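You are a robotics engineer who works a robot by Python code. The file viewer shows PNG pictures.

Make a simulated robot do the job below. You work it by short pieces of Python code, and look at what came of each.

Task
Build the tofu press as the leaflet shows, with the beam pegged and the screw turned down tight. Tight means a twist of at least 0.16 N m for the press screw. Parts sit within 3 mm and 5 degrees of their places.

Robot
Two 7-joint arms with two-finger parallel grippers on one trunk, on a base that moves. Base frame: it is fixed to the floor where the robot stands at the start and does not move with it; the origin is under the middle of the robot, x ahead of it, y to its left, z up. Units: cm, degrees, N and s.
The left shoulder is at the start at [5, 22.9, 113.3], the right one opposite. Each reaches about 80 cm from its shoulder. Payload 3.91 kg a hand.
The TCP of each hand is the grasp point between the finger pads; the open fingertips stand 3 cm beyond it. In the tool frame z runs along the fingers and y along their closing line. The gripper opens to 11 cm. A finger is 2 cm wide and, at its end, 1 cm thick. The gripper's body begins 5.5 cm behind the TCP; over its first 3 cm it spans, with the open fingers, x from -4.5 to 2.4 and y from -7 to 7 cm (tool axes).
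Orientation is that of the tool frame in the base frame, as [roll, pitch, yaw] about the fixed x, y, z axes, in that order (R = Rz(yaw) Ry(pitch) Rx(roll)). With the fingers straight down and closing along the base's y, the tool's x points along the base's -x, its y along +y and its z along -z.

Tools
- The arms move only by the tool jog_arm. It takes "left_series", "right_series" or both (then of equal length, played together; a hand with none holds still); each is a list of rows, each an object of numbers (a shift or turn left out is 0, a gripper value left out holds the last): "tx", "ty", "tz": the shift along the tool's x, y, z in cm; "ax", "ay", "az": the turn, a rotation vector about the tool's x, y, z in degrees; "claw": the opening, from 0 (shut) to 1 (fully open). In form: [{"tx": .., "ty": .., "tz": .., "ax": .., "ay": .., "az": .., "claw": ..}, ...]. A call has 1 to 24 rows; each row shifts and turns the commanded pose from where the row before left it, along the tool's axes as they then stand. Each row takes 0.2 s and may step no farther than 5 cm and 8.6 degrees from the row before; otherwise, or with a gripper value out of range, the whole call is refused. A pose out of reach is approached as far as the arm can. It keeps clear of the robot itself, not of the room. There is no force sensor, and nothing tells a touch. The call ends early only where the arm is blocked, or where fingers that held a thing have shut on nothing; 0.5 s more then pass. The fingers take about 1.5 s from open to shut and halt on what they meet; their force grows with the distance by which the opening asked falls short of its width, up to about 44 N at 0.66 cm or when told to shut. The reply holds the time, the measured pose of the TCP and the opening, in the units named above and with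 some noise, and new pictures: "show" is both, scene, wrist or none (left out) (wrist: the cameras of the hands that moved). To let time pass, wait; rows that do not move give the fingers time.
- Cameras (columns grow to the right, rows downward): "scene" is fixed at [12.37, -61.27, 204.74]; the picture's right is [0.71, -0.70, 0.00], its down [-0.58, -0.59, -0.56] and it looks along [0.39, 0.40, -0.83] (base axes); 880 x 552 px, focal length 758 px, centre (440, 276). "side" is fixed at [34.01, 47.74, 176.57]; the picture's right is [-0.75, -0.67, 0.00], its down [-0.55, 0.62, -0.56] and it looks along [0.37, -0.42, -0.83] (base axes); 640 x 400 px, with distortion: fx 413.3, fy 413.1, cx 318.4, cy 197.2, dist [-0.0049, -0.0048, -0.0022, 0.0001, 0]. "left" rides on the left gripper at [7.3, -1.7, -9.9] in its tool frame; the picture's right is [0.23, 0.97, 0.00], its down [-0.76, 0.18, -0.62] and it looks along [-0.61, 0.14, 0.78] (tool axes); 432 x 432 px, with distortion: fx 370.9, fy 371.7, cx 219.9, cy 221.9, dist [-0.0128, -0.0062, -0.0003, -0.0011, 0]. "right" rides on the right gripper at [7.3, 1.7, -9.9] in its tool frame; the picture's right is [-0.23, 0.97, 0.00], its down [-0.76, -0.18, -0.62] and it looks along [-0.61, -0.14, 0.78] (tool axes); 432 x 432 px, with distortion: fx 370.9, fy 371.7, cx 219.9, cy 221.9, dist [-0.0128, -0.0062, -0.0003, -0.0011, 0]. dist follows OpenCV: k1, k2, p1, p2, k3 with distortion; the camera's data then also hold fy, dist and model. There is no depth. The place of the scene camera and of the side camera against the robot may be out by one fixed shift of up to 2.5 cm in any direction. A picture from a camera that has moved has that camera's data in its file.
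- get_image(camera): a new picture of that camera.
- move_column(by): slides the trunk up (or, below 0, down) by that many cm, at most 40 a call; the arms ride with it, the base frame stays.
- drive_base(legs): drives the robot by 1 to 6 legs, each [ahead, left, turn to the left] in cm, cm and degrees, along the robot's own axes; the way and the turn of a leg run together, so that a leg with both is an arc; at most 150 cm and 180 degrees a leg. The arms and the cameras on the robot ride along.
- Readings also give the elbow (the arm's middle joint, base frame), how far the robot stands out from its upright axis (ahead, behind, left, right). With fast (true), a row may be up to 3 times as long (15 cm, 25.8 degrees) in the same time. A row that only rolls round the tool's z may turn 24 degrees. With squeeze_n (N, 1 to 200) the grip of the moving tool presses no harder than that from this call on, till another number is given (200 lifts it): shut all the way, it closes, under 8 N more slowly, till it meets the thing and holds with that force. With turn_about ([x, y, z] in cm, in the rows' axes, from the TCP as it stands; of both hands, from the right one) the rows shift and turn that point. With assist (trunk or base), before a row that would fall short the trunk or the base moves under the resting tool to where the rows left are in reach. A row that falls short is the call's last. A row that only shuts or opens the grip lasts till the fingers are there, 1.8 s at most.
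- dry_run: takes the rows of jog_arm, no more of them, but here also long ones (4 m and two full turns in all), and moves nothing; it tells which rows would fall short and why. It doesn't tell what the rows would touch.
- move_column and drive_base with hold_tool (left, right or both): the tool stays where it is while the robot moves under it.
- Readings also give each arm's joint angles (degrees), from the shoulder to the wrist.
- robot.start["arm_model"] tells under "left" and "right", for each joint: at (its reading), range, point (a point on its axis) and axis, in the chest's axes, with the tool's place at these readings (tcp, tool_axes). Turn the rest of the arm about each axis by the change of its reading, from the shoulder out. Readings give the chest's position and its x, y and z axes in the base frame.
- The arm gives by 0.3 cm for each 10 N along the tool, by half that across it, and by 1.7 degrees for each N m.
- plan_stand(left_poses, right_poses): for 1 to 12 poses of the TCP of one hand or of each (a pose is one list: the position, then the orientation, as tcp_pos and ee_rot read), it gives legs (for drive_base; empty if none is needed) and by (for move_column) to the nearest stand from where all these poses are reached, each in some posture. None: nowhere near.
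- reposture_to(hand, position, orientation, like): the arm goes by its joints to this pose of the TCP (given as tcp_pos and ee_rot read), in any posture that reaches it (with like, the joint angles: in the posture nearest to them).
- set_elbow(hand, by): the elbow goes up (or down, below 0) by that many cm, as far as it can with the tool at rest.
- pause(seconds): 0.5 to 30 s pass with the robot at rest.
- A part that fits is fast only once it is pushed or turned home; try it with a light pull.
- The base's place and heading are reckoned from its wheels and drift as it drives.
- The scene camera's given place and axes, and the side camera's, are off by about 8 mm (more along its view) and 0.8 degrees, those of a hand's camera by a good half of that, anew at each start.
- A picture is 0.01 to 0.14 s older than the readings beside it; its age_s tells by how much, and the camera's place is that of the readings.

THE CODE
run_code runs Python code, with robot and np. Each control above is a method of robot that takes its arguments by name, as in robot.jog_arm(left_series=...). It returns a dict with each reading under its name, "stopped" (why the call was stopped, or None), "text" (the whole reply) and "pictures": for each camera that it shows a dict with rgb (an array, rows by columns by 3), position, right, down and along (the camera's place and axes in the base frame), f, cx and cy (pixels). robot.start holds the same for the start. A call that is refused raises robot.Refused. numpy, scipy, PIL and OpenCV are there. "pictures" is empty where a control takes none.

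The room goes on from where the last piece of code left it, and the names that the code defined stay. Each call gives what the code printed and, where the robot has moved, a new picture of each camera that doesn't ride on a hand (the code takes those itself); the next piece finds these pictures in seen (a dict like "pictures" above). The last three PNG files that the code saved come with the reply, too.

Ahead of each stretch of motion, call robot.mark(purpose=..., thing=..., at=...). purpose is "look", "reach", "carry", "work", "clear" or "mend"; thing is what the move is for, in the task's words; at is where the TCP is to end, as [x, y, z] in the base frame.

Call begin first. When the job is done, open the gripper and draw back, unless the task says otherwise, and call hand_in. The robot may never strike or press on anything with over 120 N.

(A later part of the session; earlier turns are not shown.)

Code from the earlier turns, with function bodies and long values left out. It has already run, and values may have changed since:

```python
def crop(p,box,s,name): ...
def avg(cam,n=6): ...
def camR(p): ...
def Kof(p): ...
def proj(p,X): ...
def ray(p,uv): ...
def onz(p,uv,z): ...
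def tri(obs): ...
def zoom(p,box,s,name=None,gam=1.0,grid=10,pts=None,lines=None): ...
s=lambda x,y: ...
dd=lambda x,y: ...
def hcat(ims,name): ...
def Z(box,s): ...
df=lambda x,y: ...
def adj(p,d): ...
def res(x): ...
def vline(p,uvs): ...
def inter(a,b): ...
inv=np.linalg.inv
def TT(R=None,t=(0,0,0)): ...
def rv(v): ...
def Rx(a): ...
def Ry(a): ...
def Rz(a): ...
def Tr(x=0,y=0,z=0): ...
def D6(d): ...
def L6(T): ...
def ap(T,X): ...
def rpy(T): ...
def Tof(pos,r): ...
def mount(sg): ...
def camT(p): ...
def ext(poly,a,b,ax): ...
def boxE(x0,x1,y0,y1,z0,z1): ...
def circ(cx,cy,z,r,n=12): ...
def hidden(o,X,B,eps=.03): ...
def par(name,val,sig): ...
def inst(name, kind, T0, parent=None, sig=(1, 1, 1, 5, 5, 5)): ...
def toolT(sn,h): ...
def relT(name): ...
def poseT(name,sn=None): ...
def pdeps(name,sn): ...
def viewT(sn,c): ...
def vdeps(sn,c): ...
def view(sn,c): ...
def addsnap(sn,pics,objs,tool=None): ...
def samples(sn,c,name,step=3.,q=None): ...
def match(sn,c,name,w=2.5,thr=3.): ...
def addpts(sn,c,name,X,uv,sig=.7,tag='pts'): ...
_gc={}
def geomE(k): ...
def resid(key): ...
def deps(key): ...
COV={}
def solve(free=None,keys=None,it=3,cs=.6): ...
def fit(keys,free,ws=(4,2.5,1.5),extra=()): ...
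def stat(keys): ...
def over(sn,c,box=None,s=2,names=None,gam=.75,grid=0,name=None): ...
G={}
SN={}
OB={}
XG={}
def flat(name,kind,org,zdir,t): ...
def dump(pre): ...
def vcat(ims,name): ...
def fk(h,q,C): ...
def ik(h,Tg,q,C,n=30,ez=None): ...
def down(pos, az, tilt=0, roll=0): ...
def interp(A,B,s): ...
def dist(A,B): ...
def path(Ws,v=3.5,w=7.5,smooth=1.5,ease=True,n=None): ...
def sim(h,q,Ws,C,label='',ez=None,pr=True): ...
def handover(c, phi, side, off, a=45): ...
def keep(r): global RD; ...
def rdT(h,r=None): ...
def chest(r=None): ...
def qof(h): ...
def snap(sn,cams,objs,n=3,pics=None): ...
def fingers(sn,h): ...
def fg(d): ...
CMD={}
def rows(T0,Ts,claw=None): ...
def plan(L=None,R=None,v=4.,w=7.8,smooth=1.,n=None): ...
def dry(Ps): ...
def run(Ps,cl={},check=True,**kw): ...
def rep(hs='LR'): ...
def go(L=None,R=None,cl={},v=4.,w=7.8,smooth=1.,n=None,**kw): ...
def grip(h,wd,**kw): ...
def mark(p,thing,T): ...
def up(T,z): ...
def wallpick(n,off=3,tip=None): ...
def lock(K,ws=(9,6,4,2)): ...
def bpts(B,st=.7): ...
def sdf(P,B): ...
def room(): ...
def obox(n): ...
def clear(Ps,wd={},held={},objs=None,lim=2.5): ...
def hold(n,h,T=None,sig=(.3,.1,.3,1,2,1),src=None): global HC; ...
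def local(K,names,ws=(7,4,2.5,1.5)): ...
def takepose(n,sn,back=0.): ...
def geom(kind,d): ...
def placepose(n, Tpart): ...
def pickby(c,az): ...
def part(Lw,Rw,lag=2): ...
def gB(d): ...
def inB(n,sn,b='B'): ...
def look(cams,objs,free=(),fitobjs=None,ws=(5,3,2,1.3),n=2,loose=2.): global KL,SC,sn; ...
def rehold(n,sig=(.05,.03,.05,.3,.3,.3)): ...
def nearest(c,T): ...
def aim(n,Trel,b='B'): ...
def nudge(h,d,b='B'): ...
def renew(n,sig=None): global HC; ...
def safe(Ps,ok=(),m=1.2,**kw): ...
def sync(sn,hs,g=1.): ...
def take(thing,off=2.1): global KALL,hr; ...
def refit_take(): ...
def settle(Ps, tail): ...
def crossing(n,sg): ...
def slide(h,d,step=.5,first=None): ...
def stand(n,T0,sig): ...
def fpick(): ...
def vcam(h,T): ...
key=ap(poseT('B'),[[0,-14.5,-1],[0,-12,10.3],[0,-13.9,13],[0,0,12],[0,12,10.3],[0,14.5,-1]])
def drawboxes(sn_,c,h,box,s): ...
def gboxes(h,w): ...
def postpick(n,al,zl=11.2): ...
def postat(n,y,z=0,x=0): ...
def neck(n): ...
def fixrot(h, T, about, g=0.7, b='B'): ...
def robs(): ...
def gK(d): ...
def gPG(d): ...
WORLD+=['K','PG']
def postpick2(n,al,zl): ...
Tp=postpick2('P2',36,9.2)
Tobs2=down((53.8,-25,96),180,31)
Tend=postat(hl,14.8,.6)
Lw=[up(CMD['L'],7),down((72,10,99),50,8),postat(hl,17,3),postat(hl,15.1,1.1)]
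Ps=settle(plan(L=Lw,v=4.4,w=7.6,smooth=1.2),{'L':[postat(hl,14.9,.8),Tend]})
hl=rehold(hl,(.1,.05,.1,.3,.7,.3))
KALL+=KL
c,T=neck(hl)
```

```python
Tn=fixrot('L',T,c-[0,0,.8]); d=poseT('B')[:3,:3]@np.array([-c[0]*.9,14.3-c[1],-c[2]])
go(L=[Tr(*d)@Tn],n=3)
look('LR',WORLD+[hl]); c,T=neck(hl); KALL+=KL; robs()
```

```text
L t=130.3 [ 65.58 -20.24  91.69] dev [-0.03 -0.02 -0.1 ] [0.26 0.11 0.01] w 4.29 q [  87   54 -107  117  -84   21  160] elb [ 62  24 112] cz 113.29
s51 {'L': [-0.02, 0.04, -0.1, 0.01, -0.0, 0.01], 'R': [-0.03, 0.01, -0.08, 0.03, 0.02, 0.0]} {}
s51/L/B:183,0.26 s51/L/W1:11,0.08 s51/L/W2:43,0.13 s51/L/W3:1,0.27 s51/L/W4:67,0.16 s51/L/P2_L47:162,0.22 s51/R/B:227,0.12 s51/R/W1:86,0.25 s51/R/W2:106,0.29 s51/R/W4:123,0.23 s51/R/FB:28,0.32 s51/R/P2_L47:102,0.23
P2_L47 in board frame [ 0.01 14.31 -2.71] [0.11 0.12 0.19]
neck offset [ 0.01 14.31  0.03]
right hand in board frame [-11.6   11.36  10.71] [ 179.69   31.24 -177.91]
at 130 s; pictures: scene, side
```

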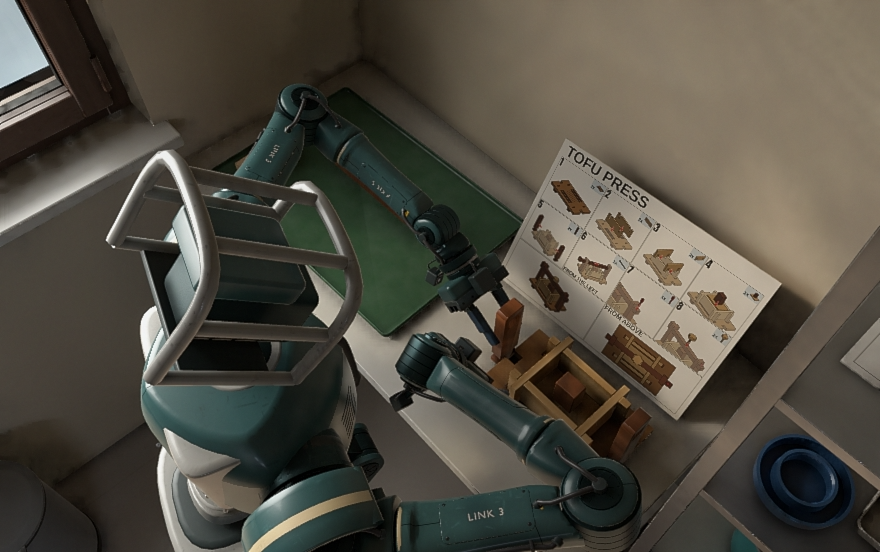

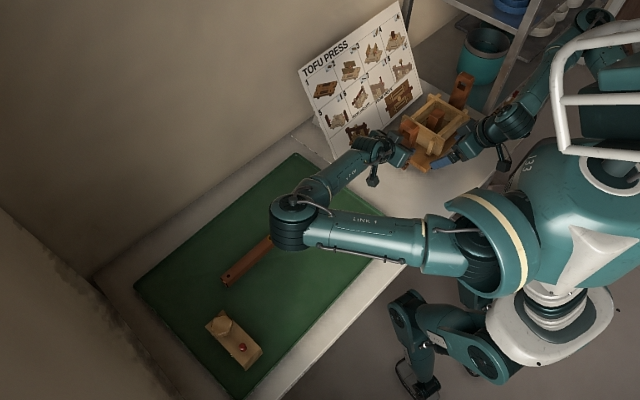

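```python
mark('work','left post',postat(hl,11.9))
r0=(inv(poseT('B'))@toolT(sn,'R'))[:3,3]
run({'L':[nudge('L',[0,-y,-.02]) for y in (.15,.35,.55,.75)]})
look('LR',WORLD+[hl]); c,T=neck(hl); robs()
assert np.linalg.norm((inv(poseT('B'))@toolT(sn,'R'))[:3,3]-r0)<.1 and c[1]<13.8
KALL+=KL
slide('L',[-c[0]*.7,11.82-c[1],-c[2]*.7],.3)
look('LR',WORLD+[hl]); c,T=neck(hl); robs(); hcat([over(sn,h) for h in 'LR'],'a.png')
```

```text
L t=131.5 [ 65.39 -20.92  91.77] dev [-0.19  0.05  0.  ] [ 0.17  0.11 -0.09] w 4.29 q [  87   53 -107  117  -85   20  162] elb [ 62  23 112] cz 113.29
s52 {'L': [0.04, 0.13, -0.08, -0.02, 0.04, -0.04], 'R': [-0.03, 0.0, -0.08, 0.04, 0.02, 0.01]} {}
s52/L/B:194,0.25 s52/L/W1:24,0.42 s52/L/W2:49,0.13 s52/L/W3:1,0.19 s52/L/W4:71,0.14 s52/L/P2_L47:154,0.20 s52/R/B:222,0.13 s52/R/W1:87,0.24 s52/R/W2:106,0.26 s52/R/W4:124,0.22 s52/R/FB:27,0.56 s52/R/P2_L47:103,0.17
P2_L47 in board frame [-0.01 13.61 -2.74] [0.1  0.15 0.11]
neck offset [-0.   13.61  0.  ]
right hand in board frame [-11.61  11.36  10.71] [ 179.71   31.24 -177.9 ]
L t=133.0 [ 65.56 -22.61  91.72] dev [ 0.05  0.15 -0.05] [ 0.26 -0.13 -0.06] w 4.29 q [  88   49 -108  115  -89   20  167] elb [ 63  21 112] cz 113.29
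s53 {'L': [-0.04, -0.04, -0.08, 0.02, 0.02, -0.05], 'R': [-0.02, -0.01, -0.09, 0.01, 0.03, -0.01]} {}
s53/L/B:214,0.19 s53/L/W1:34,0.18 s53/L/W2:61,0.18 s53/L/W3:1,0.14 s53/L/W4:92,0.17 s53/L/P2_L47:139,0.30 s53/R/B:197,0.13 s53/R/W1:89,0.21 s53/R/W2:104,0.28 s53/R/W4:123,0.22 s53/R/FB:25,0.37 s53/R/P2_L47:57,0.18
P2_L47 in board frame [ 0.02 11.93 -2.73] [ 0.05 -0.07  0.12]
neck offset [ 0.01 11.93  0.02]
right hand in board frame [-11.62  11.36  10.71] [ 179.69   31.24 -177.87]
at 133 s; pictures: scene, side, a.png
```

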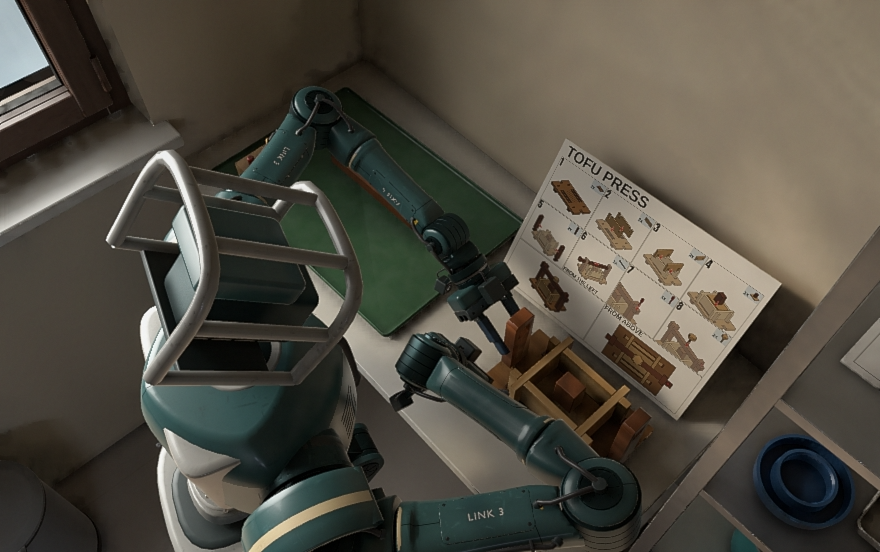

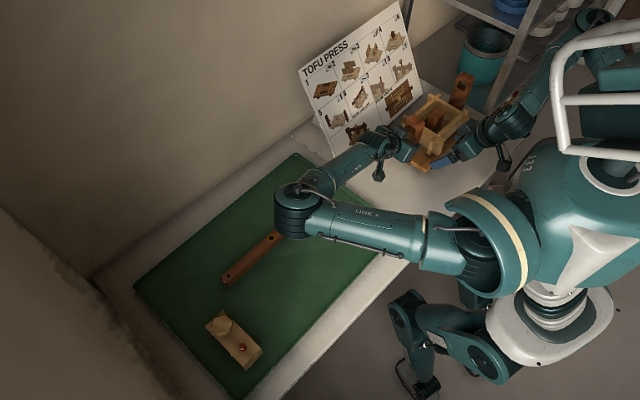

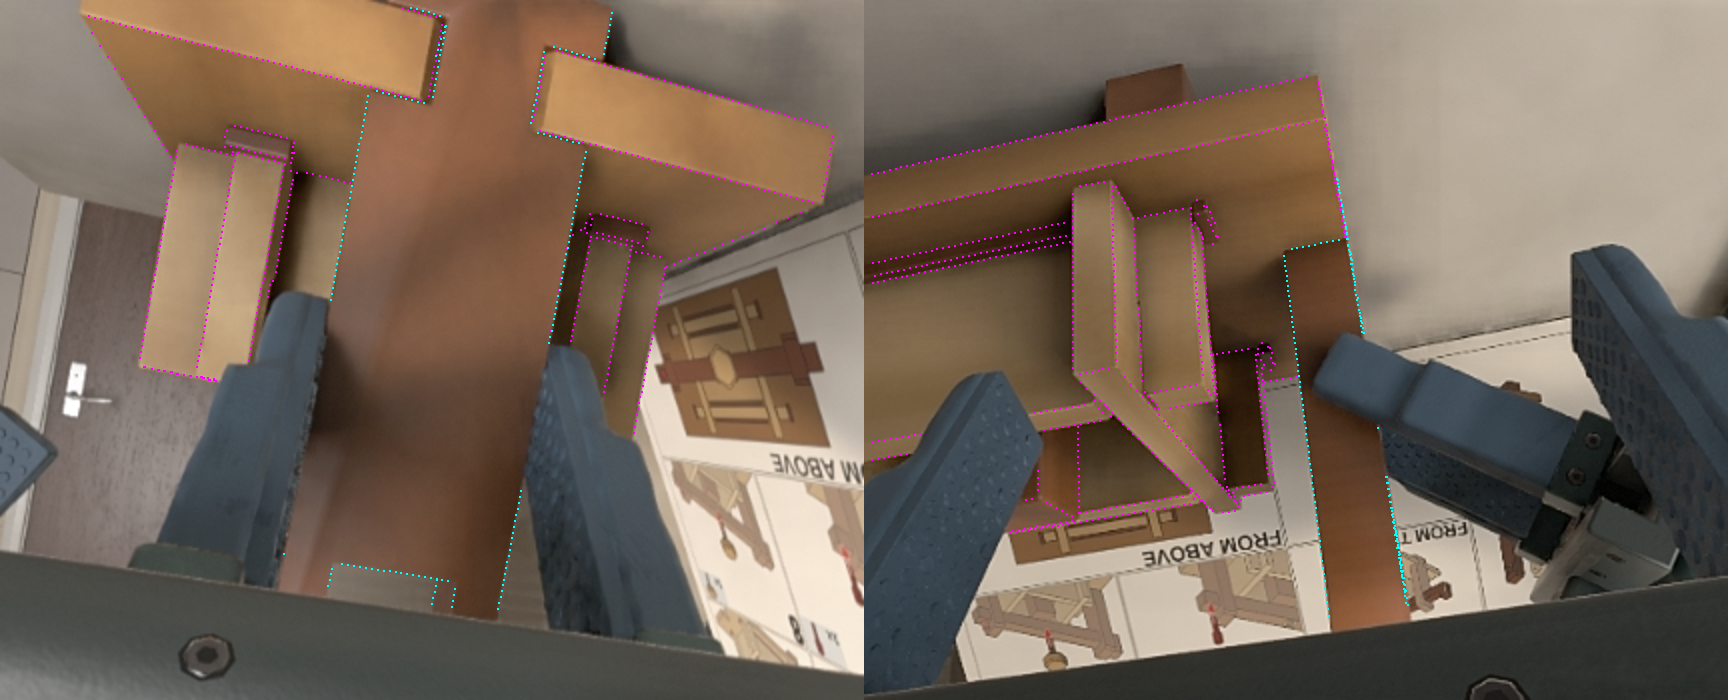

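```python
KALL+=KL
run({'L':[nudge('L',[0,-.08,0])]})
mark('clear','left post',CMD['L']@Tr(0,0,-6)); grip('L',6.2)
inst('PL','P',Tr(0,11.9,-2.78),'B',(.05,.1,.05,1,.3,.5)); WORLD.append('PL'); renew('B',(.1,.1,.005,0,0,.2))
look('LRSD',WORLD,['B','PL','PR'],n=3); inB('PL',sn); inB('PR',sn); robs(); KALL+=[k for k in KL if k[1] in 'LR' or k[2] in('B','PR','PL')]
print(G['d:BM'])
hcat([over('s49','L',(330,260,432,345),8,names=[]),over('s6','L',(225,270,345,335),6,names=[]),over('s0','D',(212,262,245,295),12,names=[])],'a.png')
```

```text
L t=133.6 [ 65.56 -22.66  91.75] dev [ 0.05  0.18 -0.02] [ 0.46 -0.19  0.12] w 4.29 q [  88   49 -108  115  -89   20  168] elb [ 63  21 112] cz 113.29
L t=134.2 [ 65.37 -22.78  91.92] dev [-0.14  0.06  0.15] [0.07 0.17 0.03] w 6.19 q [  87   49 -107  115  -88   20  167] elb [ 63  21 112] cz 113.29
s54 {'L': [0.03, 0.09, 0.06, 0.02, 0.04, 0.0], 'R': [-0.03, -0.0, -0.09, 0.03, 0.04, -0.01]} {'B': [0.01, -0.04, 0.0, 0.0, 0.0, -0.03], 'PL': [0.02, 0.03, 0.01, 0.04, -0.13, 0.17], 'PR': [-0.0, 0.01, 0.0, 0.03, 0.02, -0.09]}
s54/L/B:213,0.19 s54/L/W1:49,0.21 s54/L/W2:43,0.12 s54/L/W3:1,0.93 s54/L/W4:86,0.19 s54/L/PL:191,0.23 s54/R/B:195,0.12 s54/R/W1:85,0.20 s54/R/W2:105,0.31 s54/R/W4:123,0.14 s54/R/FB:24,0.32 s54/R/PL:56,0.19 s54/S/BM:91,0.11 s54/S/H:28,0.08 s54/S/B:75,0.21 s54/S/W1:95,0.17 s54/S/W2:85,0.27 s54/S/W3:87,0.27 s54/S/W4:97,0.21 s54/S/FB:91,0.49 s54/S/K:3,0.43 s54/S/PR:83,0.21 s54/S/PL:92,0.25 s54/D/BM:117,0.09 s54/D/H:57,0.09 s54/D/B:38,0.16 s54/D/W1:36,0.15 s54/D/W2:46,0.20 s54/D/W3:51,0.18 s54/D/W4:39,0.23 s54/D/FB:38,0.41 s54/D/K:24,0.56 s54/D/PG:11,0.59 s54/D/PR:42,0.20 s54/D/PL:46,0.24
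PL in board frame [ 0.02 11.93 -2.77] [ 0.04 -0.13  0.17]
PR in board frame [  0.04 -11.91  -2.74] [-0.16 -0.01 -0.22]
right hand in board frame [-11.63  11.39  10.72] [ 179.7    31.23 -177.86]
[ 2.41  2.4  15.41 13.1  14.9   3.93 13.8   0.32  0.64]
at 134 s; pictures: scene, side, a.png
```

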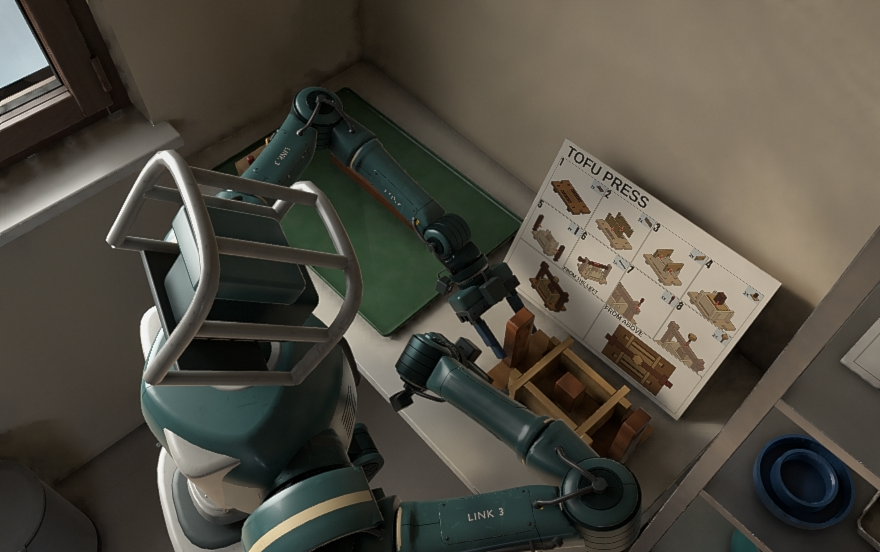

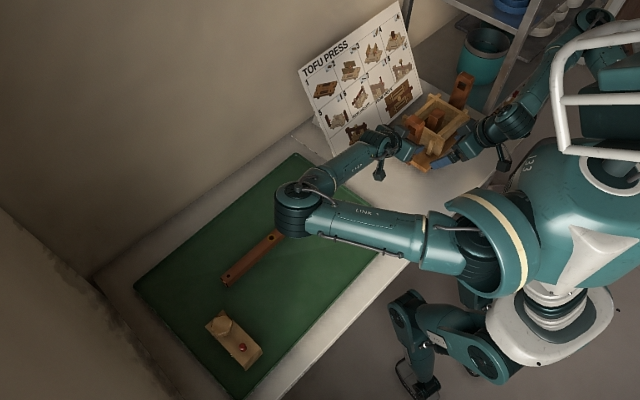

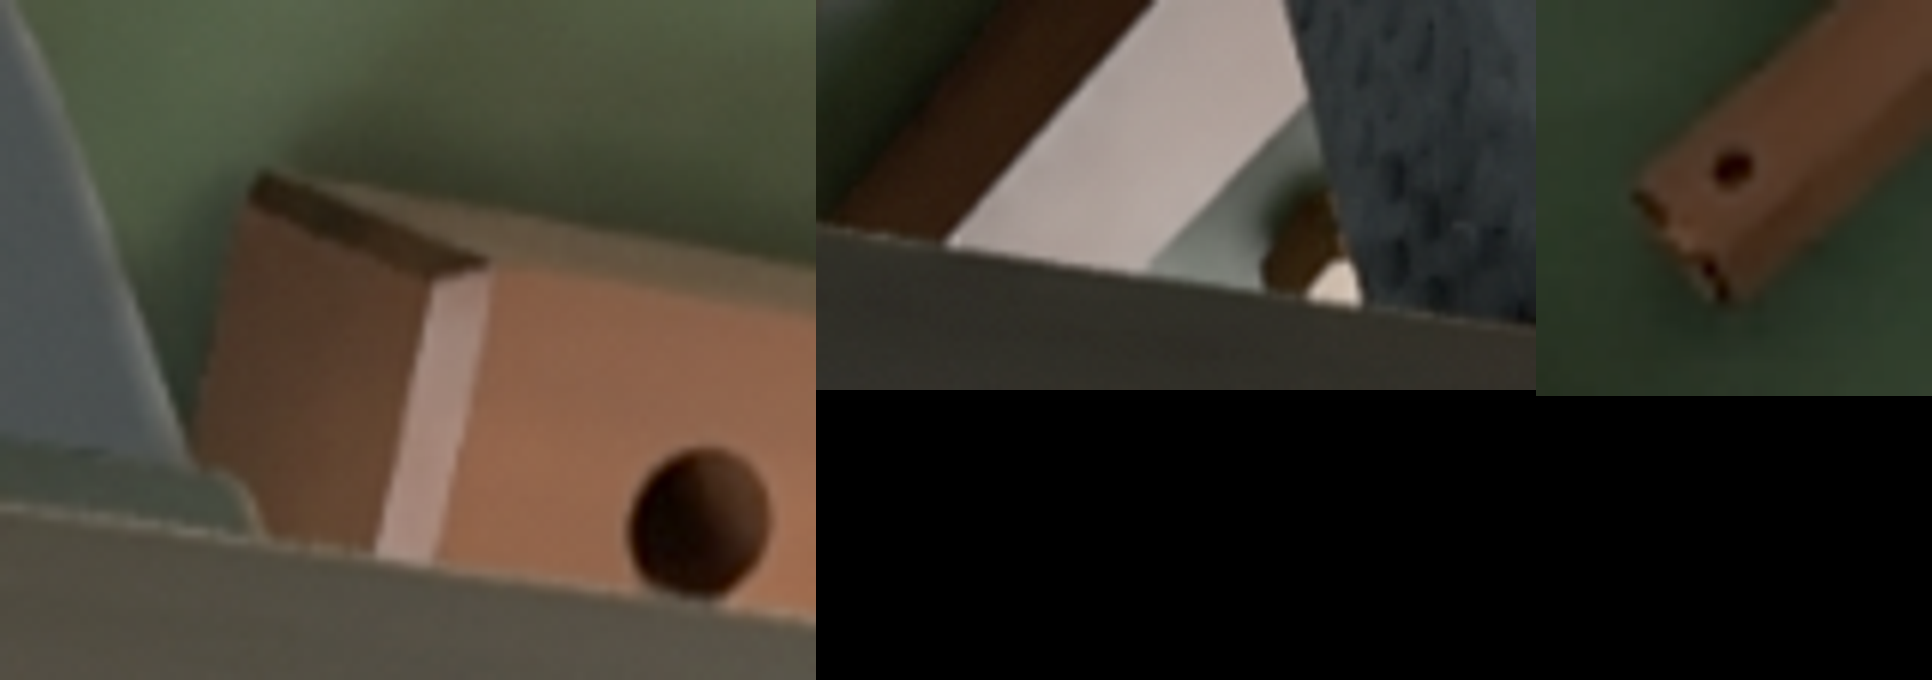

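```python
def gBM(d):
    W,H,xt,h0,h1,hh,xp,rp,rn,c,ro=d; w=W/2
    E=ext([(-h1,0),(xt-c,0),(xt-c,H),(-h0,H),(-h0,hh),(-h1,hh)],-w,w,1)
    a=[(xt-c,-w,0),(xt-c,w,0),(xt-c,w,H),(xt-c,-w,H)]; b=[(xt,-w+c,c),(xt,w-c,c),(xt,w-c,H-c),(xt,-w+c,H-c)]
    E+=[(a[i],b[i]) for i in range(4)]+[(b[i],b[(i+1)%4]) for i in range(4)]+circ(xp,0,H,rp)+circ(0,0,H,rn)+circ(0,0,H,ro,16)
    return E,[(-h1,xt-c,-w,w,0,H),(-h1,-h0,-w,w,0,hh),(0,xt,-w+c,w-c,c,H-c),(0,xt-c/2,-w+c/2,w-c/2,c/2,H-c/2)]
XG['BM']=gBM; par('d:BM',[2.4,2.4,15.4,13.1,14.9,3.93,13.8,.43,.64,.25,1.05],.1); _gc.clear()
KB=[k for k in KALL if k[2]=='BM']; fit(KB,['d:BM','p:BM'],(3,2,1.3)); solve(it=2); print(G['d:BM'],COV['d:BM'])
def beampick():
    T=poseT('BM'); return down(ap(T,[-14.3,0,2.92+.35]),rpy(T)[2])
Tp=beampick(); sync(sn,'L',.6)
Lw=[CMD['L']@Tr(0,0,-6),Tr(-1,-3,8)@Tp,up(Tp,5)]
Ps=safe(plan(L=Lw,smooth=1.2),('Lfing-PL',),lim=3.5); sim('L',qof('L'),Lw+[Tp],chest()); n=len(Ps['L'])
mark('reach','beam',Tp); run(Ps,{'L':[None]*4+[4.2]*(n-4)})
look('LRSD',WORLD,['PL'],n=2); inB('PL',sn); KALL+=[k for k in KL if k[1] in 'LR' or k[2] in('B','PR','PL')]
over(sn,'L',name='a.png')
```

```text
[ 2.41  2.4  15.54 13.09 14.9   3.92 13.83  0.42  0.64  0.2   1.05] [0.   0.01 0.05 0.02 0.02 0.01 0.05 0.02 0.01 0.01 0.01]
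rows 13 close: {'Lfing-W1': (3.19, 0), 'Lfing-W2': (3.13, 0), 'Lfing-PL': (0.85, 0), 'Lbody-PL': (3.33, 0), 'Lbody-Rfing': (3.06, 0), 'Lfing-BM': (2.38, 12)}
L           err 0.0 marg   7 minj6  20 [  99   65 -118  105  -91   71  148] elb [ 58  29 115] wr [ 74   6 105]
L t=137.3 [74.47  5.68 90.7 ] dev [-0.04  0.17 -0.09] [ 0.2  -0.1  -0.04] w 4.22 q [ 104   67 -114  106  -88   78  147] elb [ 57  30 116] cz 113.32
s55 {'L': [0.02, 0.06, -0.09, 0.01, 0.0, 0.01], 'R': [-0.04, 0.01, -0.07, 0.01, 0.03, -0.01]} {'PL': [0.01, 0.03, 0.01, 0.08, 0.05, 0.11]}
s55/L/BM:238,0.09 s55/R/B:198,0.12 s55/R/W1:87,0.20 s55/R/W2:106,0.30 s55/R/W4:123,0.13 s55/R/FB:26,0.39 s55/R/PL:55,0.22 s55/S/BM:172,0.09 s55/S/H:58,0.11 s55/S/B:75,0.20 s55/S/W1:95,0.18 s55/S/W2:86,0.24 s55/S/W3:87,0.24 s55/S/W4:93,0.21 s55/S/FB:89,0.38 s55/S/K:18,0.23 s55/S/PR:81,0.20 s55/S/PL:100,0.21 s55/D/BM:82,0.09 s55/D/H:56,0.11 s55/D/B:59,0.14 s55/D/W1:34,0.11 s55/D/W2:45,0.23 s55/D/W3:50,0.16 s55/D/W4:43,0.19 s55/D/FB:39,0.42 s55/D/K:26,0.54 s55/D/PG:11,0.20 s55/D/PR:42,0.20 s55/D/PL:79,0.13
PL in board frame [ 0.01 11.93 -2.77] [0.08 0.05 0.11]
at 137 s; pictures: scene, side, a.png
```

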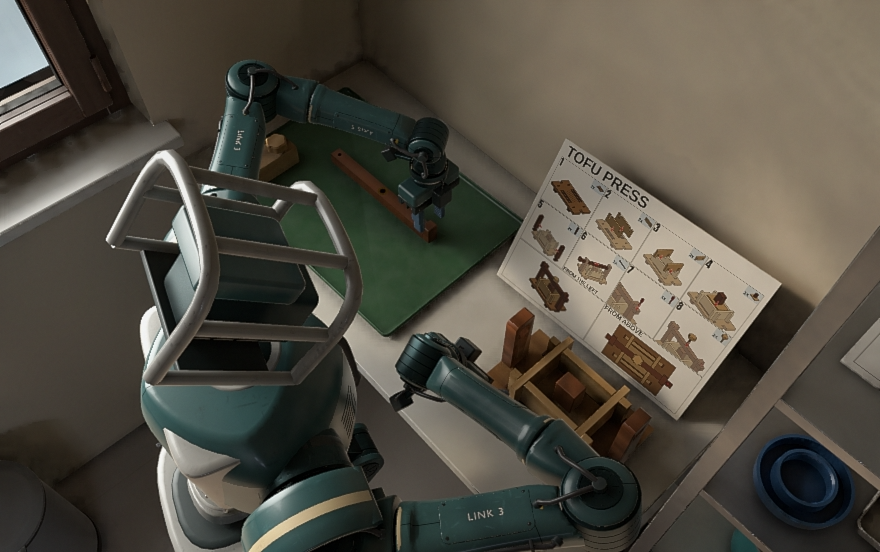

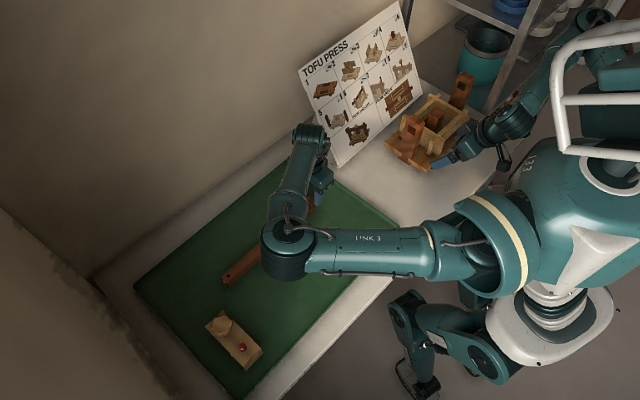

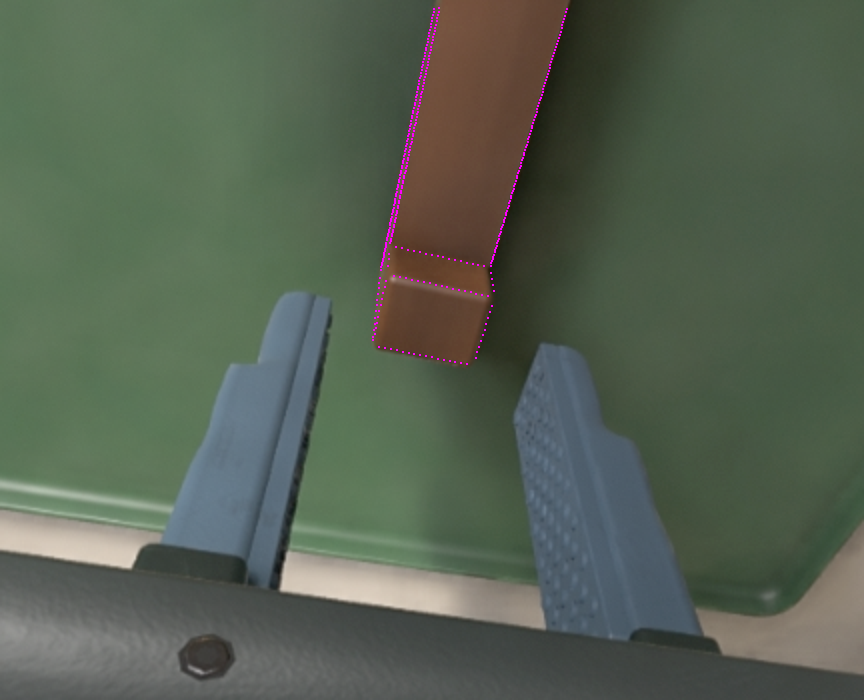

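```python
sync(sn,'L',.6); Tp=beampick()
go(L=[up(Tp,3.8),Tp],v=1.8,smooth=1.5); grip('L',0)
WORLD.remove('BM'); hl=hold('BM','L',T=rdT('L'),sig=(.2,.3,.5,.7,2,1))
look('LSD',WORLD+[hl],[hl],(hl,),ws=(5,3,2,1.3)); KALL+=KL; print(relT(hl)[:3,3],rpy(relT(hl)))
BZ=-2.78+(11.8+14.27)/2-1.2
def beamat(n,y,z=0,x=0): return poseT('B')@Tr(x,y,BZ+z)@Rz(-90)@inv(relT(n))
mark('carry','beam',beamat(hl,0))
go(L=[up(CMD['L'],1.5)],v=.7); hl=rehold(hl,(.2,.3,1,.7,4,1))
look('LSD',WORLD+[hl],[hl],(hl,),ws=(7,4,2.5,1.5)); print(relT(hl)[:3,3],rpy(relT(hl)),ap(poseT(hl,sn),[[-14.9,0,0],[15.5,0,0]]))
hcat([over(sn,'L'),over(sn,'S',(310,125,450,250),5),over(sn,'D',(205,220,290,300),6)],'a.png')
```

```text
L t=138.8 [74.49  5.57 85.72] dev [-0.02  0.06 -0.07] [ 0.2  -0.1  -0.04] w 4.22 q [  99   65 -118  104  -91   70  148] elb [ 58  29 115] cz 113.45
L t=139.5 [74.5   5.57 85.72] dev [-0.01  0.06 -0.07] [ 0.2  -0.1  -0.04] w 2.35 q [  99   65 -118  104  -91   70  147] elb [ 58  29 115] cz 113.45
s56 {'L': [0.05, 0.02, -0.04, 0.0, -0.01, -0.01]} {'BM_L56': [-0.01, -0.07, -0.03, -0.17, 0.61, -0.3]}
s56/L/BM_L56:245,0.09 s56/S/BM_L56:152,0.09 s56/D/BM_L56:82,0.11
[14.22 -0.08  3.22] [179.93   0.41  -0.34]
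L t=140.8 [74.38  5.47 87.28] dev [-0.13 -0.04 -0.01] [-0.3  -0.09 -0.24] w 2.34 q [ 101   66 -117  105  -90   72  147] elb [ 58  29 115] cz 113.45
s57 {'L': [0.04, -0.04, -0.0, 0.0, -0.01, -0.02]} {'BM_L57': [0.0, -0.01, -0.03, 0.03, 0.21, -0.04]}
s57/L/BM_L57:249,0.09 s57/S/BM_L57:155,0.13 s57/D/BM_L57:86,0.14
[14.22 -0.08  3.19] [179.96   0.62  -0.38] [[74.4   4.85 83.93]
 [74.93 35.24 84.12]]
at 141 s; pictures: scene, side
```

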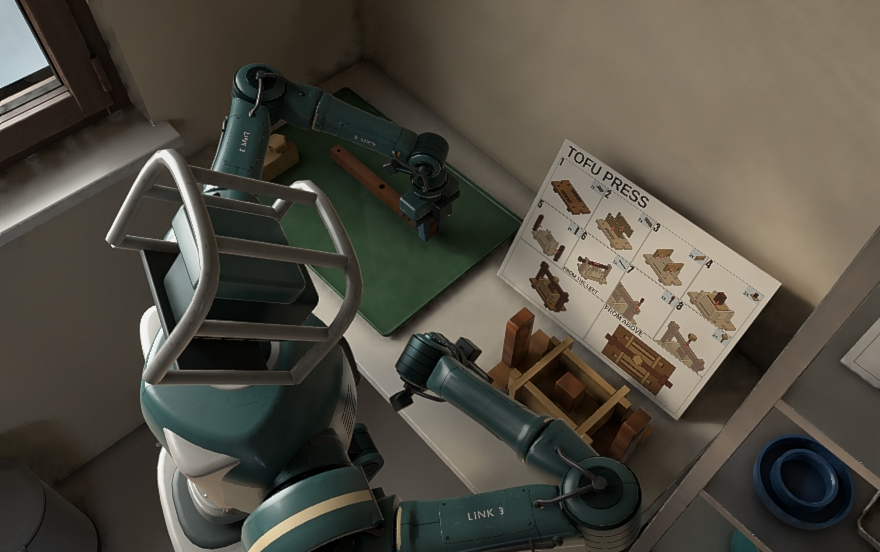

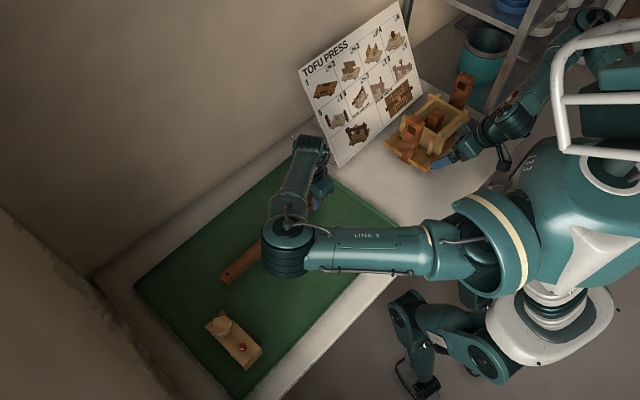

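```python
KALL+=KL; sync(sn,'L',.6); Tend=beamat(hl,29.8)
Lw=[down((71,9,89.5),70),down((66,15,90.5),35),down((63.5,19,92),0),down((64,20,94.5),-40),down((65.5,17,97.5),-75),beamat(hl,35),beamat(hl,30.8)]
Ps=settle(plan(L=Lw,v=3,w=8.3,smooth=1.2),{'L':[beamat(hl,30.2),Tend]}); safe(Ps,('Lheld-PL',),m=1.5,held={'L':hl},lim=6); sim('L',qof('L'),Lw+[Tend],chest()); print(dry(Ps))
```

```text
rows 29 close: {'Lfing-table': (2.36, 0), 'Lfing-tray': (2.06, 0), 'Lheld-table': (1.91, 0), 'Lheld-tray': (1.61, 0), 'Lheld-walls': (3.86, 10), 'Lheld-leaflet': (4.05, 19), 'Lheld-PL': (1.28, 28)}
L           err 0.0 marg  17 minj6  73 [ 112   79 -107  125  -84   92  -27] elb [ 52  33 116] wr [ 67   7 117]
every row is in reach
at 141 s; pictures: scene, side
```

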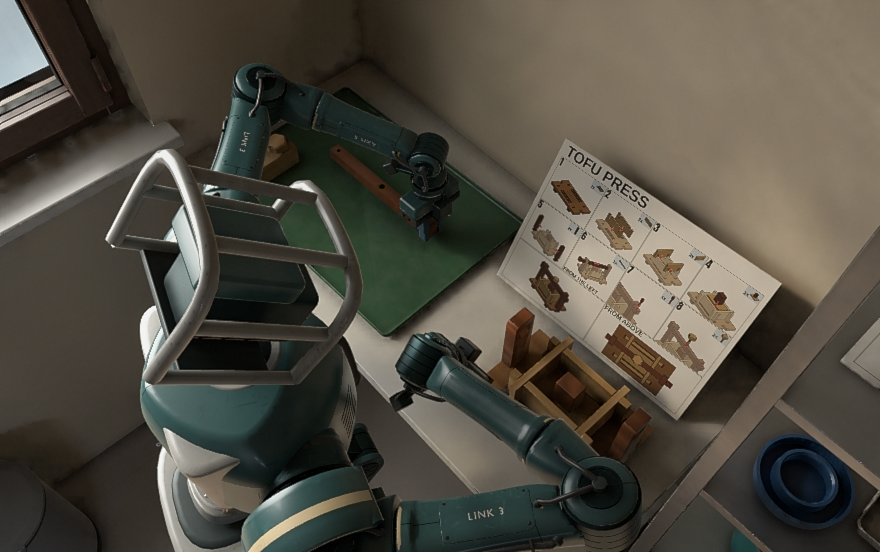

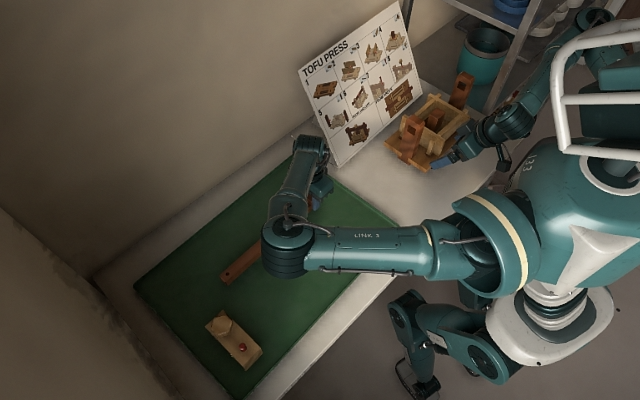

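```python
Lw=[down((71,9,89.5),70),down((66,15,90.5),35),down((63.5,19,92),0),down((64,20,94.5),-40),down((65.5,17,97.5),-72),beamat(hl,33.5)]
Ps=plan(L=Lw,v=4,w=8.3,smooth=1.2,n=24); print(max(dist(a,b)[1] for a,b in zip([CMD['L']]+Ps['L'],Ps['L'])))
safe(Ps,m=1.5,held={'L':hl},lim=6); run(Ps)
def tipinfo(n):
    T=inB(n,sn); o={}
    for nm,p in (('tip',[15.4,0,1.2]),('nut',[0,0,1.2]),('head',[-13.1,0,1.2])): o[nm]=ap(T,p)
    for nm in ('PL','PR'): o[nm]=ap(relT(nm),[0,0,13.035])
    a=(o['tip']-o['head']); 
    for nm in ('PL','PR'): o['off'+nm]=o['head']+a*(o[nm][1]-o['head'][1])/a[1]-o[nm]
    print({k:v.round(2).tolist() for k,v in o.items()}); return o,T
PRESS=('B','W1','W2','W3','W4','PL','PR')
hl=rehold(hl,(.1,.1,.3,.3,1,.3)); look('LRSD',WORLD+[hl],[hl],PRESS+(hl,),ws=(7,4,2.5,1.5,1.2),n=3); o,T=tipinfo(hl)
hcat([over(sn,'R'),over(sn,'S',(380,215,540,360),5)],'a.png')
```

```text
8.417749065096743
rows 24 close: {'Lfing-table': (2.38, 0), 'Lfing-tray': (2.08, 0), 'Lheld-table': (1.93, 0), 'Lheld-tray': (1.63, 0), 'Lheld-walls': (3.84, 10), 'Lheld-leaflet': (3.91, 18), 'Lheld-PL': (4.96, 23)}
L t=146.1 [66.64 10.73 97.5 ] dev [-0.09 -0.13 -0.18] [-0.02  0.04  0.44] w 2.34 q [ 107   86 -101  124  -86   95  -33] elb [ 50  35 114] cz 113.19
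<string>:109: RuntimeWarning: invalid value encountered in cast
s58 {'L': [0.11, 0.03, -0.23, 0.0, 0.01, 0.04], 'R': [-0.04, -0.01, -0.06, 0.02, 0.03, -0.03]} {'BM_L58': [0.0, 0.03, 0.13, -0.0, -0.59, 0.18]}
s58/L/BM_L58:239,0.07 s58/R/B:200,0.13 s58/R/W1:87,0.23 s58/R/W2:105,0.27 s58/R/W4:123,0.14 s58/R/PL:56,0.18 s58/R/BM_L58:52,0.18 s58/S/B:75,0.18 s58/S/W1:94,0.16 s58/S/W2:88,0.28 s58/S/W3:85,0.24 s58/S/W4:92,0.21 s58/S/PR:82,0.20 s58/S/PL:100,0.23 s58/S/BM_L58:233,0.14 s58/D/B:48,0.18 s58/D/W1:37,0.15 s58/D/W2:44,0.17 s58/D/W3:50,0.16 s58/D/W4:43,0.19 s58/D/PR:41,0.17 s58/D/PL:73,0.14 s58/D/BM_L58:92,0.12
BM_L58 in board frame [-0.02 33.24  9.01] [ -0.01   0.49 -89.77]
{'tip': [0.04, 17.83, 10.08], 'nut': [-0.02, 33.23, 10.21], 'head': [-0.08, 46.33, 10.32], 'PL': [0.02, 11.91, 10.26], 'PR': [0.03, -11.88, 10.29], 'offPL': [0.04, -0.0, -0.23], 'offPR': [0.12, 0.0, -0.47]}
at 146 s; pictures: scene, side, a.png
```

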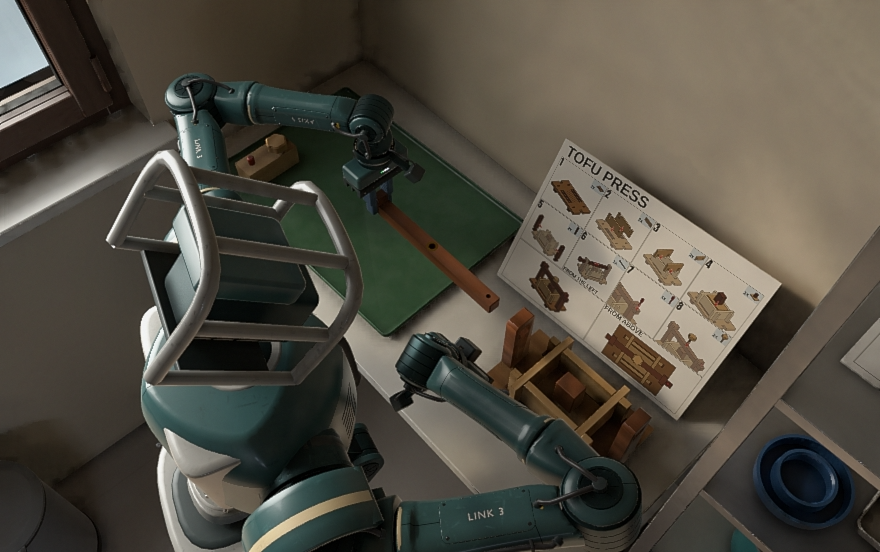

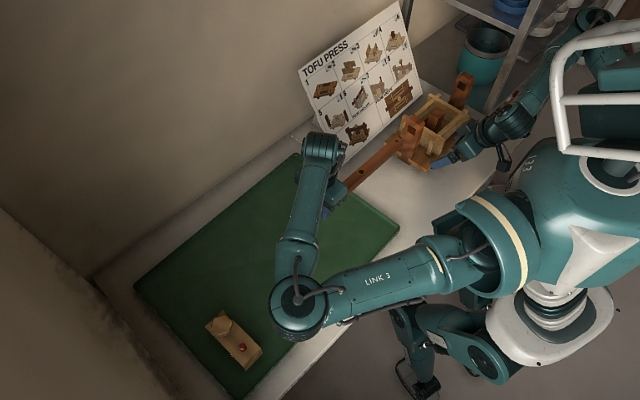

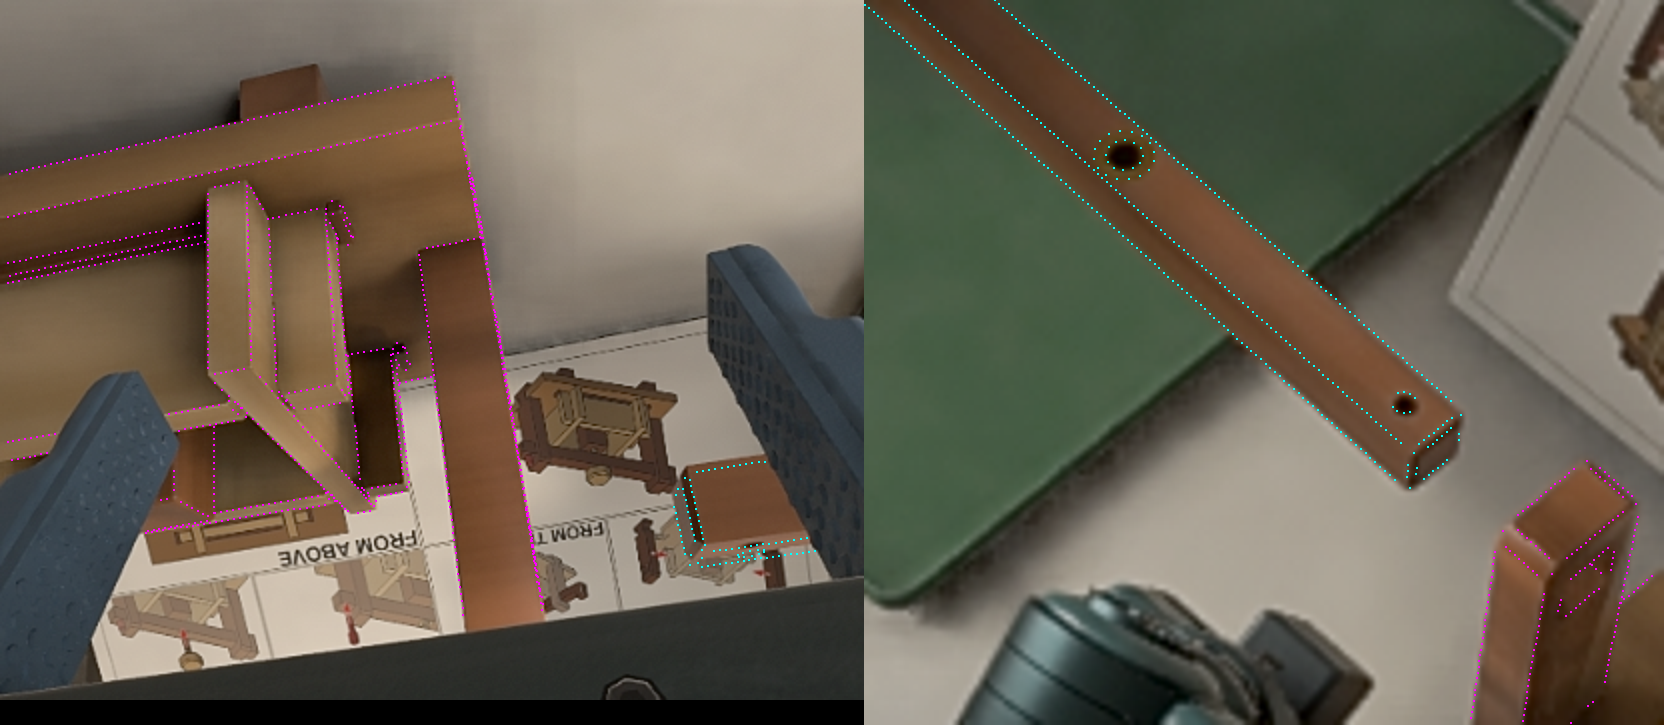

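```python
def score(K): return sum(float((np.exp(-(resid(k)/.5)**2)*OB[k]['wt']).sum()) for k in K if k in OB)
def multistart(n,K,ds,ws=(3,2,1.3)):
    fr=['p:'+n]+['v:%s:%s'%(sn,h) for h in 'LR']; g0={f:G[f].copy() for f in fr}; best=None
    for d in ds:
        for f in fr: G[f]=g0[f].copy()
        G['p:'+n]+=np.array(d,float); fit(K,fr,ws); s_=score([k for k in K if k[2]==n]); print(np.round(d,2),round(s_,1),G['p:'+n])
        if best is None or s_>best[0]: best=(s_,{f:G[f].copy() for f in fr})
    G.update(best[1]); fit(K,fr,(1.3,))
multistart(hl,KL,[[0,0,14.2*np.radians(a),0,-a,0] for a in (0,.3,.6,.9)])
o,T=tipinfo(hl); print(stat([k for k in KL if k[2]==hl]),G['v:%s:L'%sn])
a=SN[sn]['pic']['L']['rgb'].astype(float); b=SN['s57']['pic']['L']['rgb'].astype(float)
hcat([over(sn,'R',(300,200,432,300),6),over(sn,'L',(130,0,330,260),3),over('s57','L',(130,0,330,260),3)],'a.png')
```

```text
[0. 0. 0. 0. 0. 0.] 487.6 [ 0.01  0.03  0.09 -0.03 -0.43  0.17]
[ 0.    0.    0.07  0.   -0.3   0.  ] 540.9 [ 0.01  0.03  0.16 -0.   -0.79  0.16]
[ 0.    0.    0.15  0.   -0.6   0.  ] 541.8 [ 0.01  0.03  0.16 -0.   -0.79  0.16]
[ 0.    0.    0.22  0.   -0.9   0.  ] 500.9 [ 0.01  0.03  0.18 -0.01 -0.92  0.15]
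BM_L58 in board frame [ 0.07 33.27  8.81] [ -0.     0.69 -89.73]
{'tip': [0.14, 17.86, 9.82], 'nut': [0.07, 33.26, 10.01], 'head': [0.01, 46.36, 10.17], 'PL': [0.02, 11.91, 10.26], 'PR': [0.03, -11.88, 10.29], 'offPL': [0.15, -0.0, -0.51], 'offPR': [0.25, 0.0, -0.83]}
s58/L/BM_L58:239,0.08 s58/R/BM_L58:73,0.12 s58/S/BM_L58:233,0.13 s58/D/BM_L58:92,0.10 [ 0.08 -0.06 -0.06  0.01  0.    0.01]
at 146 s; pictures: a.png
```

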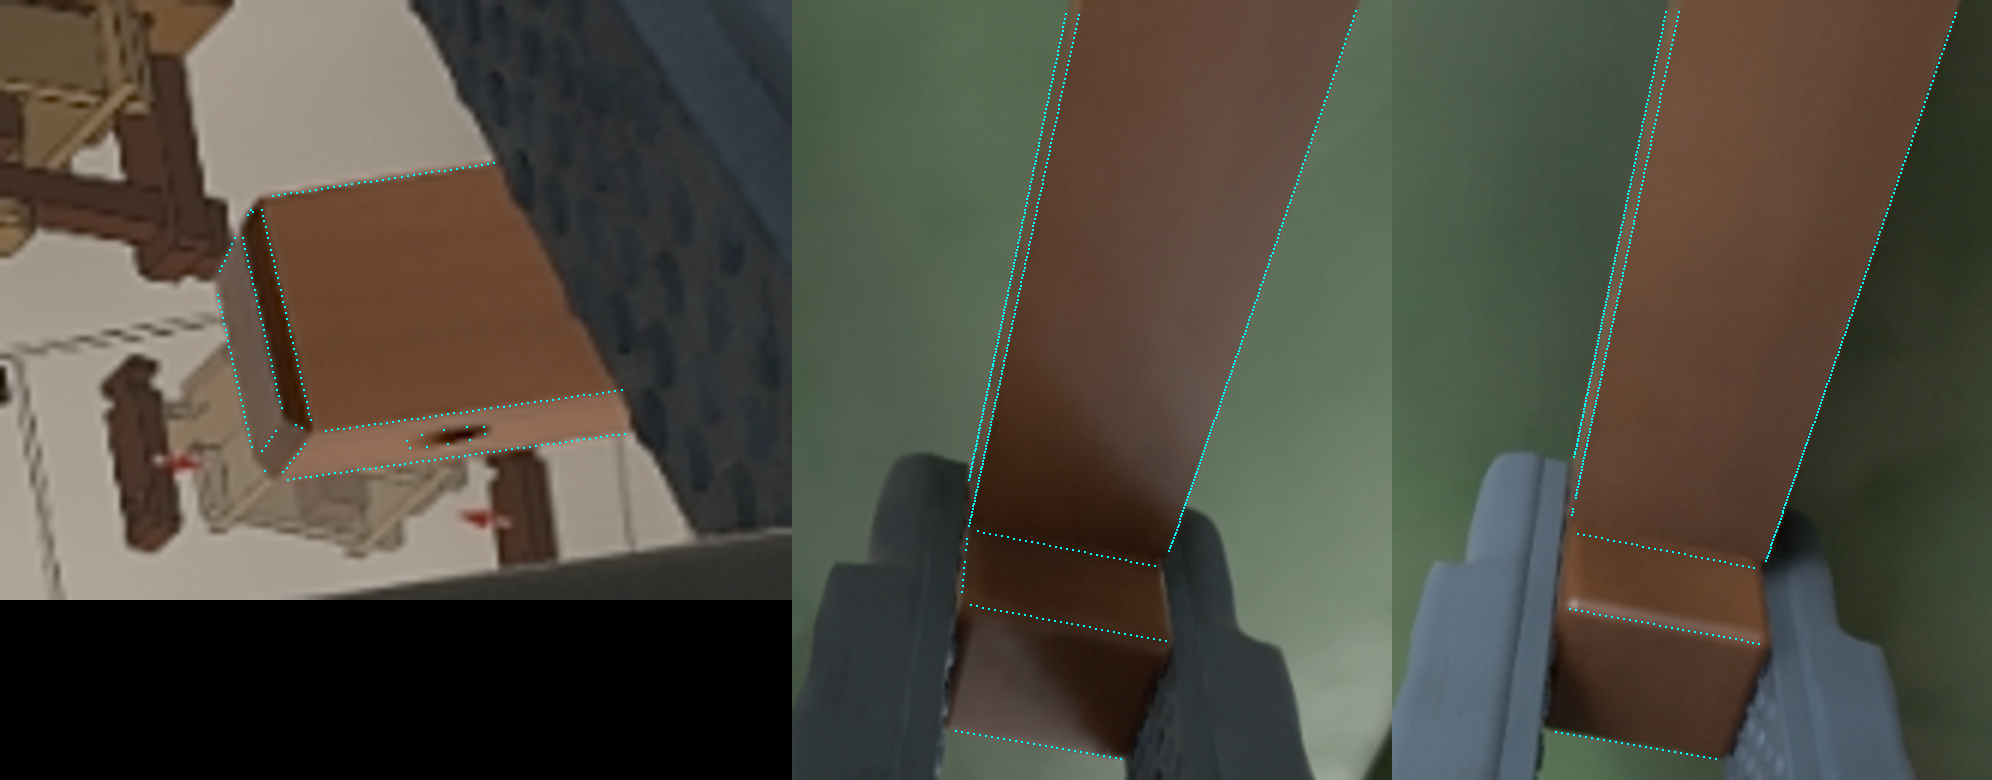

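```python
KALL+=[k for k in KL if k[2] in (hl,'PL','PR') or k[1]=='R']
def beamfix(T,dy,g=.9,dz=0):
    # T: beam in the board frame; goal: on the line through both windows, dy further on
    a,b=ap(relT('PL'),[0,0,13.035]),ap(relT('PR'),[0,0,13.035]); xw=(a[0]+b[0])/2
    Tg=Tr(xw,T[1,3],10.26-1.2+dz)@Rz(-90); B=poseT('B')
    C=B@interp(T,Tg,g)@inv(T)@inv(B); return C@CMD['L'],Tr(*(B[:3,:3]@[0,dy,0]))@C@CMD['L']
T1,T2=beamfix(T,13.55-o['tip'][1])
go(L=[T2],v=1.2,smooth=1.5)
def beamlook(cams='LRSD',free=()):
    global hl,o,T
    hl=rehold(hl,(.03,.03,.06,.1,.2,.1)); look(cams,WORLD+[hl],[hl]+list(free),PRESS+(hl,),ws=(3,2,1.3),n=3)
    multistart(hl,KL,[[0,0,14.2*np.radians(a),0,-a,0] for a in (0,.3,-.3)]); o,T=tipinfo(hl)
beamlook(); hcat([over(sn,'R',(200,190,432,330),4),over(sn,'S',(460,270,560,370),7)],'a.png')
```

```text
L t=147.8 [66.66  6.46 97.72] dev [ 0.07 -0.13 -0.03] [0.2  0.04 0.48] w 2.34 q [ 113   78 -108  125  -84   91  -26] elb [ 53  33 116] cz 113.21
s59 {'L': [0.11, 0.04, -0.05, 0.01, -0.01, 0.02], 'R': [-0.04, 0.0, -0.07, 0.01, 0.04, -0.02]} {'BM_L59': [-0.01, 0.0, 0.01, 0.01, -0.04, 0.02]}
s59/L/BM_L59:235,0.08 s59/R/B:201,0.13 s59/R/W1:88,0.21 s59/R/W2:105,0.25 s59/R/W4:123,0.13 s59/R/PL:55,0.19 s59/R/BM_L59:115,0.13 s59/S/B:76,0.17 s59/S/W1:95,0.17 s59/S/W2:88,0.26 s59/S/W3:87,0.23 s59/S/W4:93,0.21 s59/S/PR:82,0.19 s59/S/PL:100,0.19 s59/S/BM_L59:224,0.16 s59/D/B:48,0.16 s59/D/W1:34,0.13 s59/D/W2:44,0.22 s59/D/W3:51,0.18 s59/D/W4:43,0.20 s59/D/PR:42,0.15 s59/D/PL:66,0.18 s59/D/BM_L59:97,0.11
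[0. 0. 0. 0. 0. 0.] 578.2 [-0.01  0.    0.01  0.01 -0.02  0.02]
[ 0.    0.    0.07  0.   -0.3   0.  ] 578.5 [-0.01  0.    0.01  0.01 -0.02  0.02]
[ 0.    0.   -0.07  0.    0.3   0.  ] 578.9 [-0.01  0.    0.01  0.01 -0.02  0.02]
BM_L59 in board frame [ 0.07 28.94  9.11] [ -0.01   0.35 -90.04]
{'tip': [0.06, 13.53, 10.21], 'nut': [0.07, 28.93, 10.31], 'head': [0.08, 42.03, 10.39], 'PL': [0.02, 11.91, 10.26], 'PR': [0.03, -11.88, 10.29], 'offPL': [0.04, -0.0, -0.06], 'offPR': [0.01, 0.0, -0.23]}
at 148 s; pictures: scene, side, a.png
```

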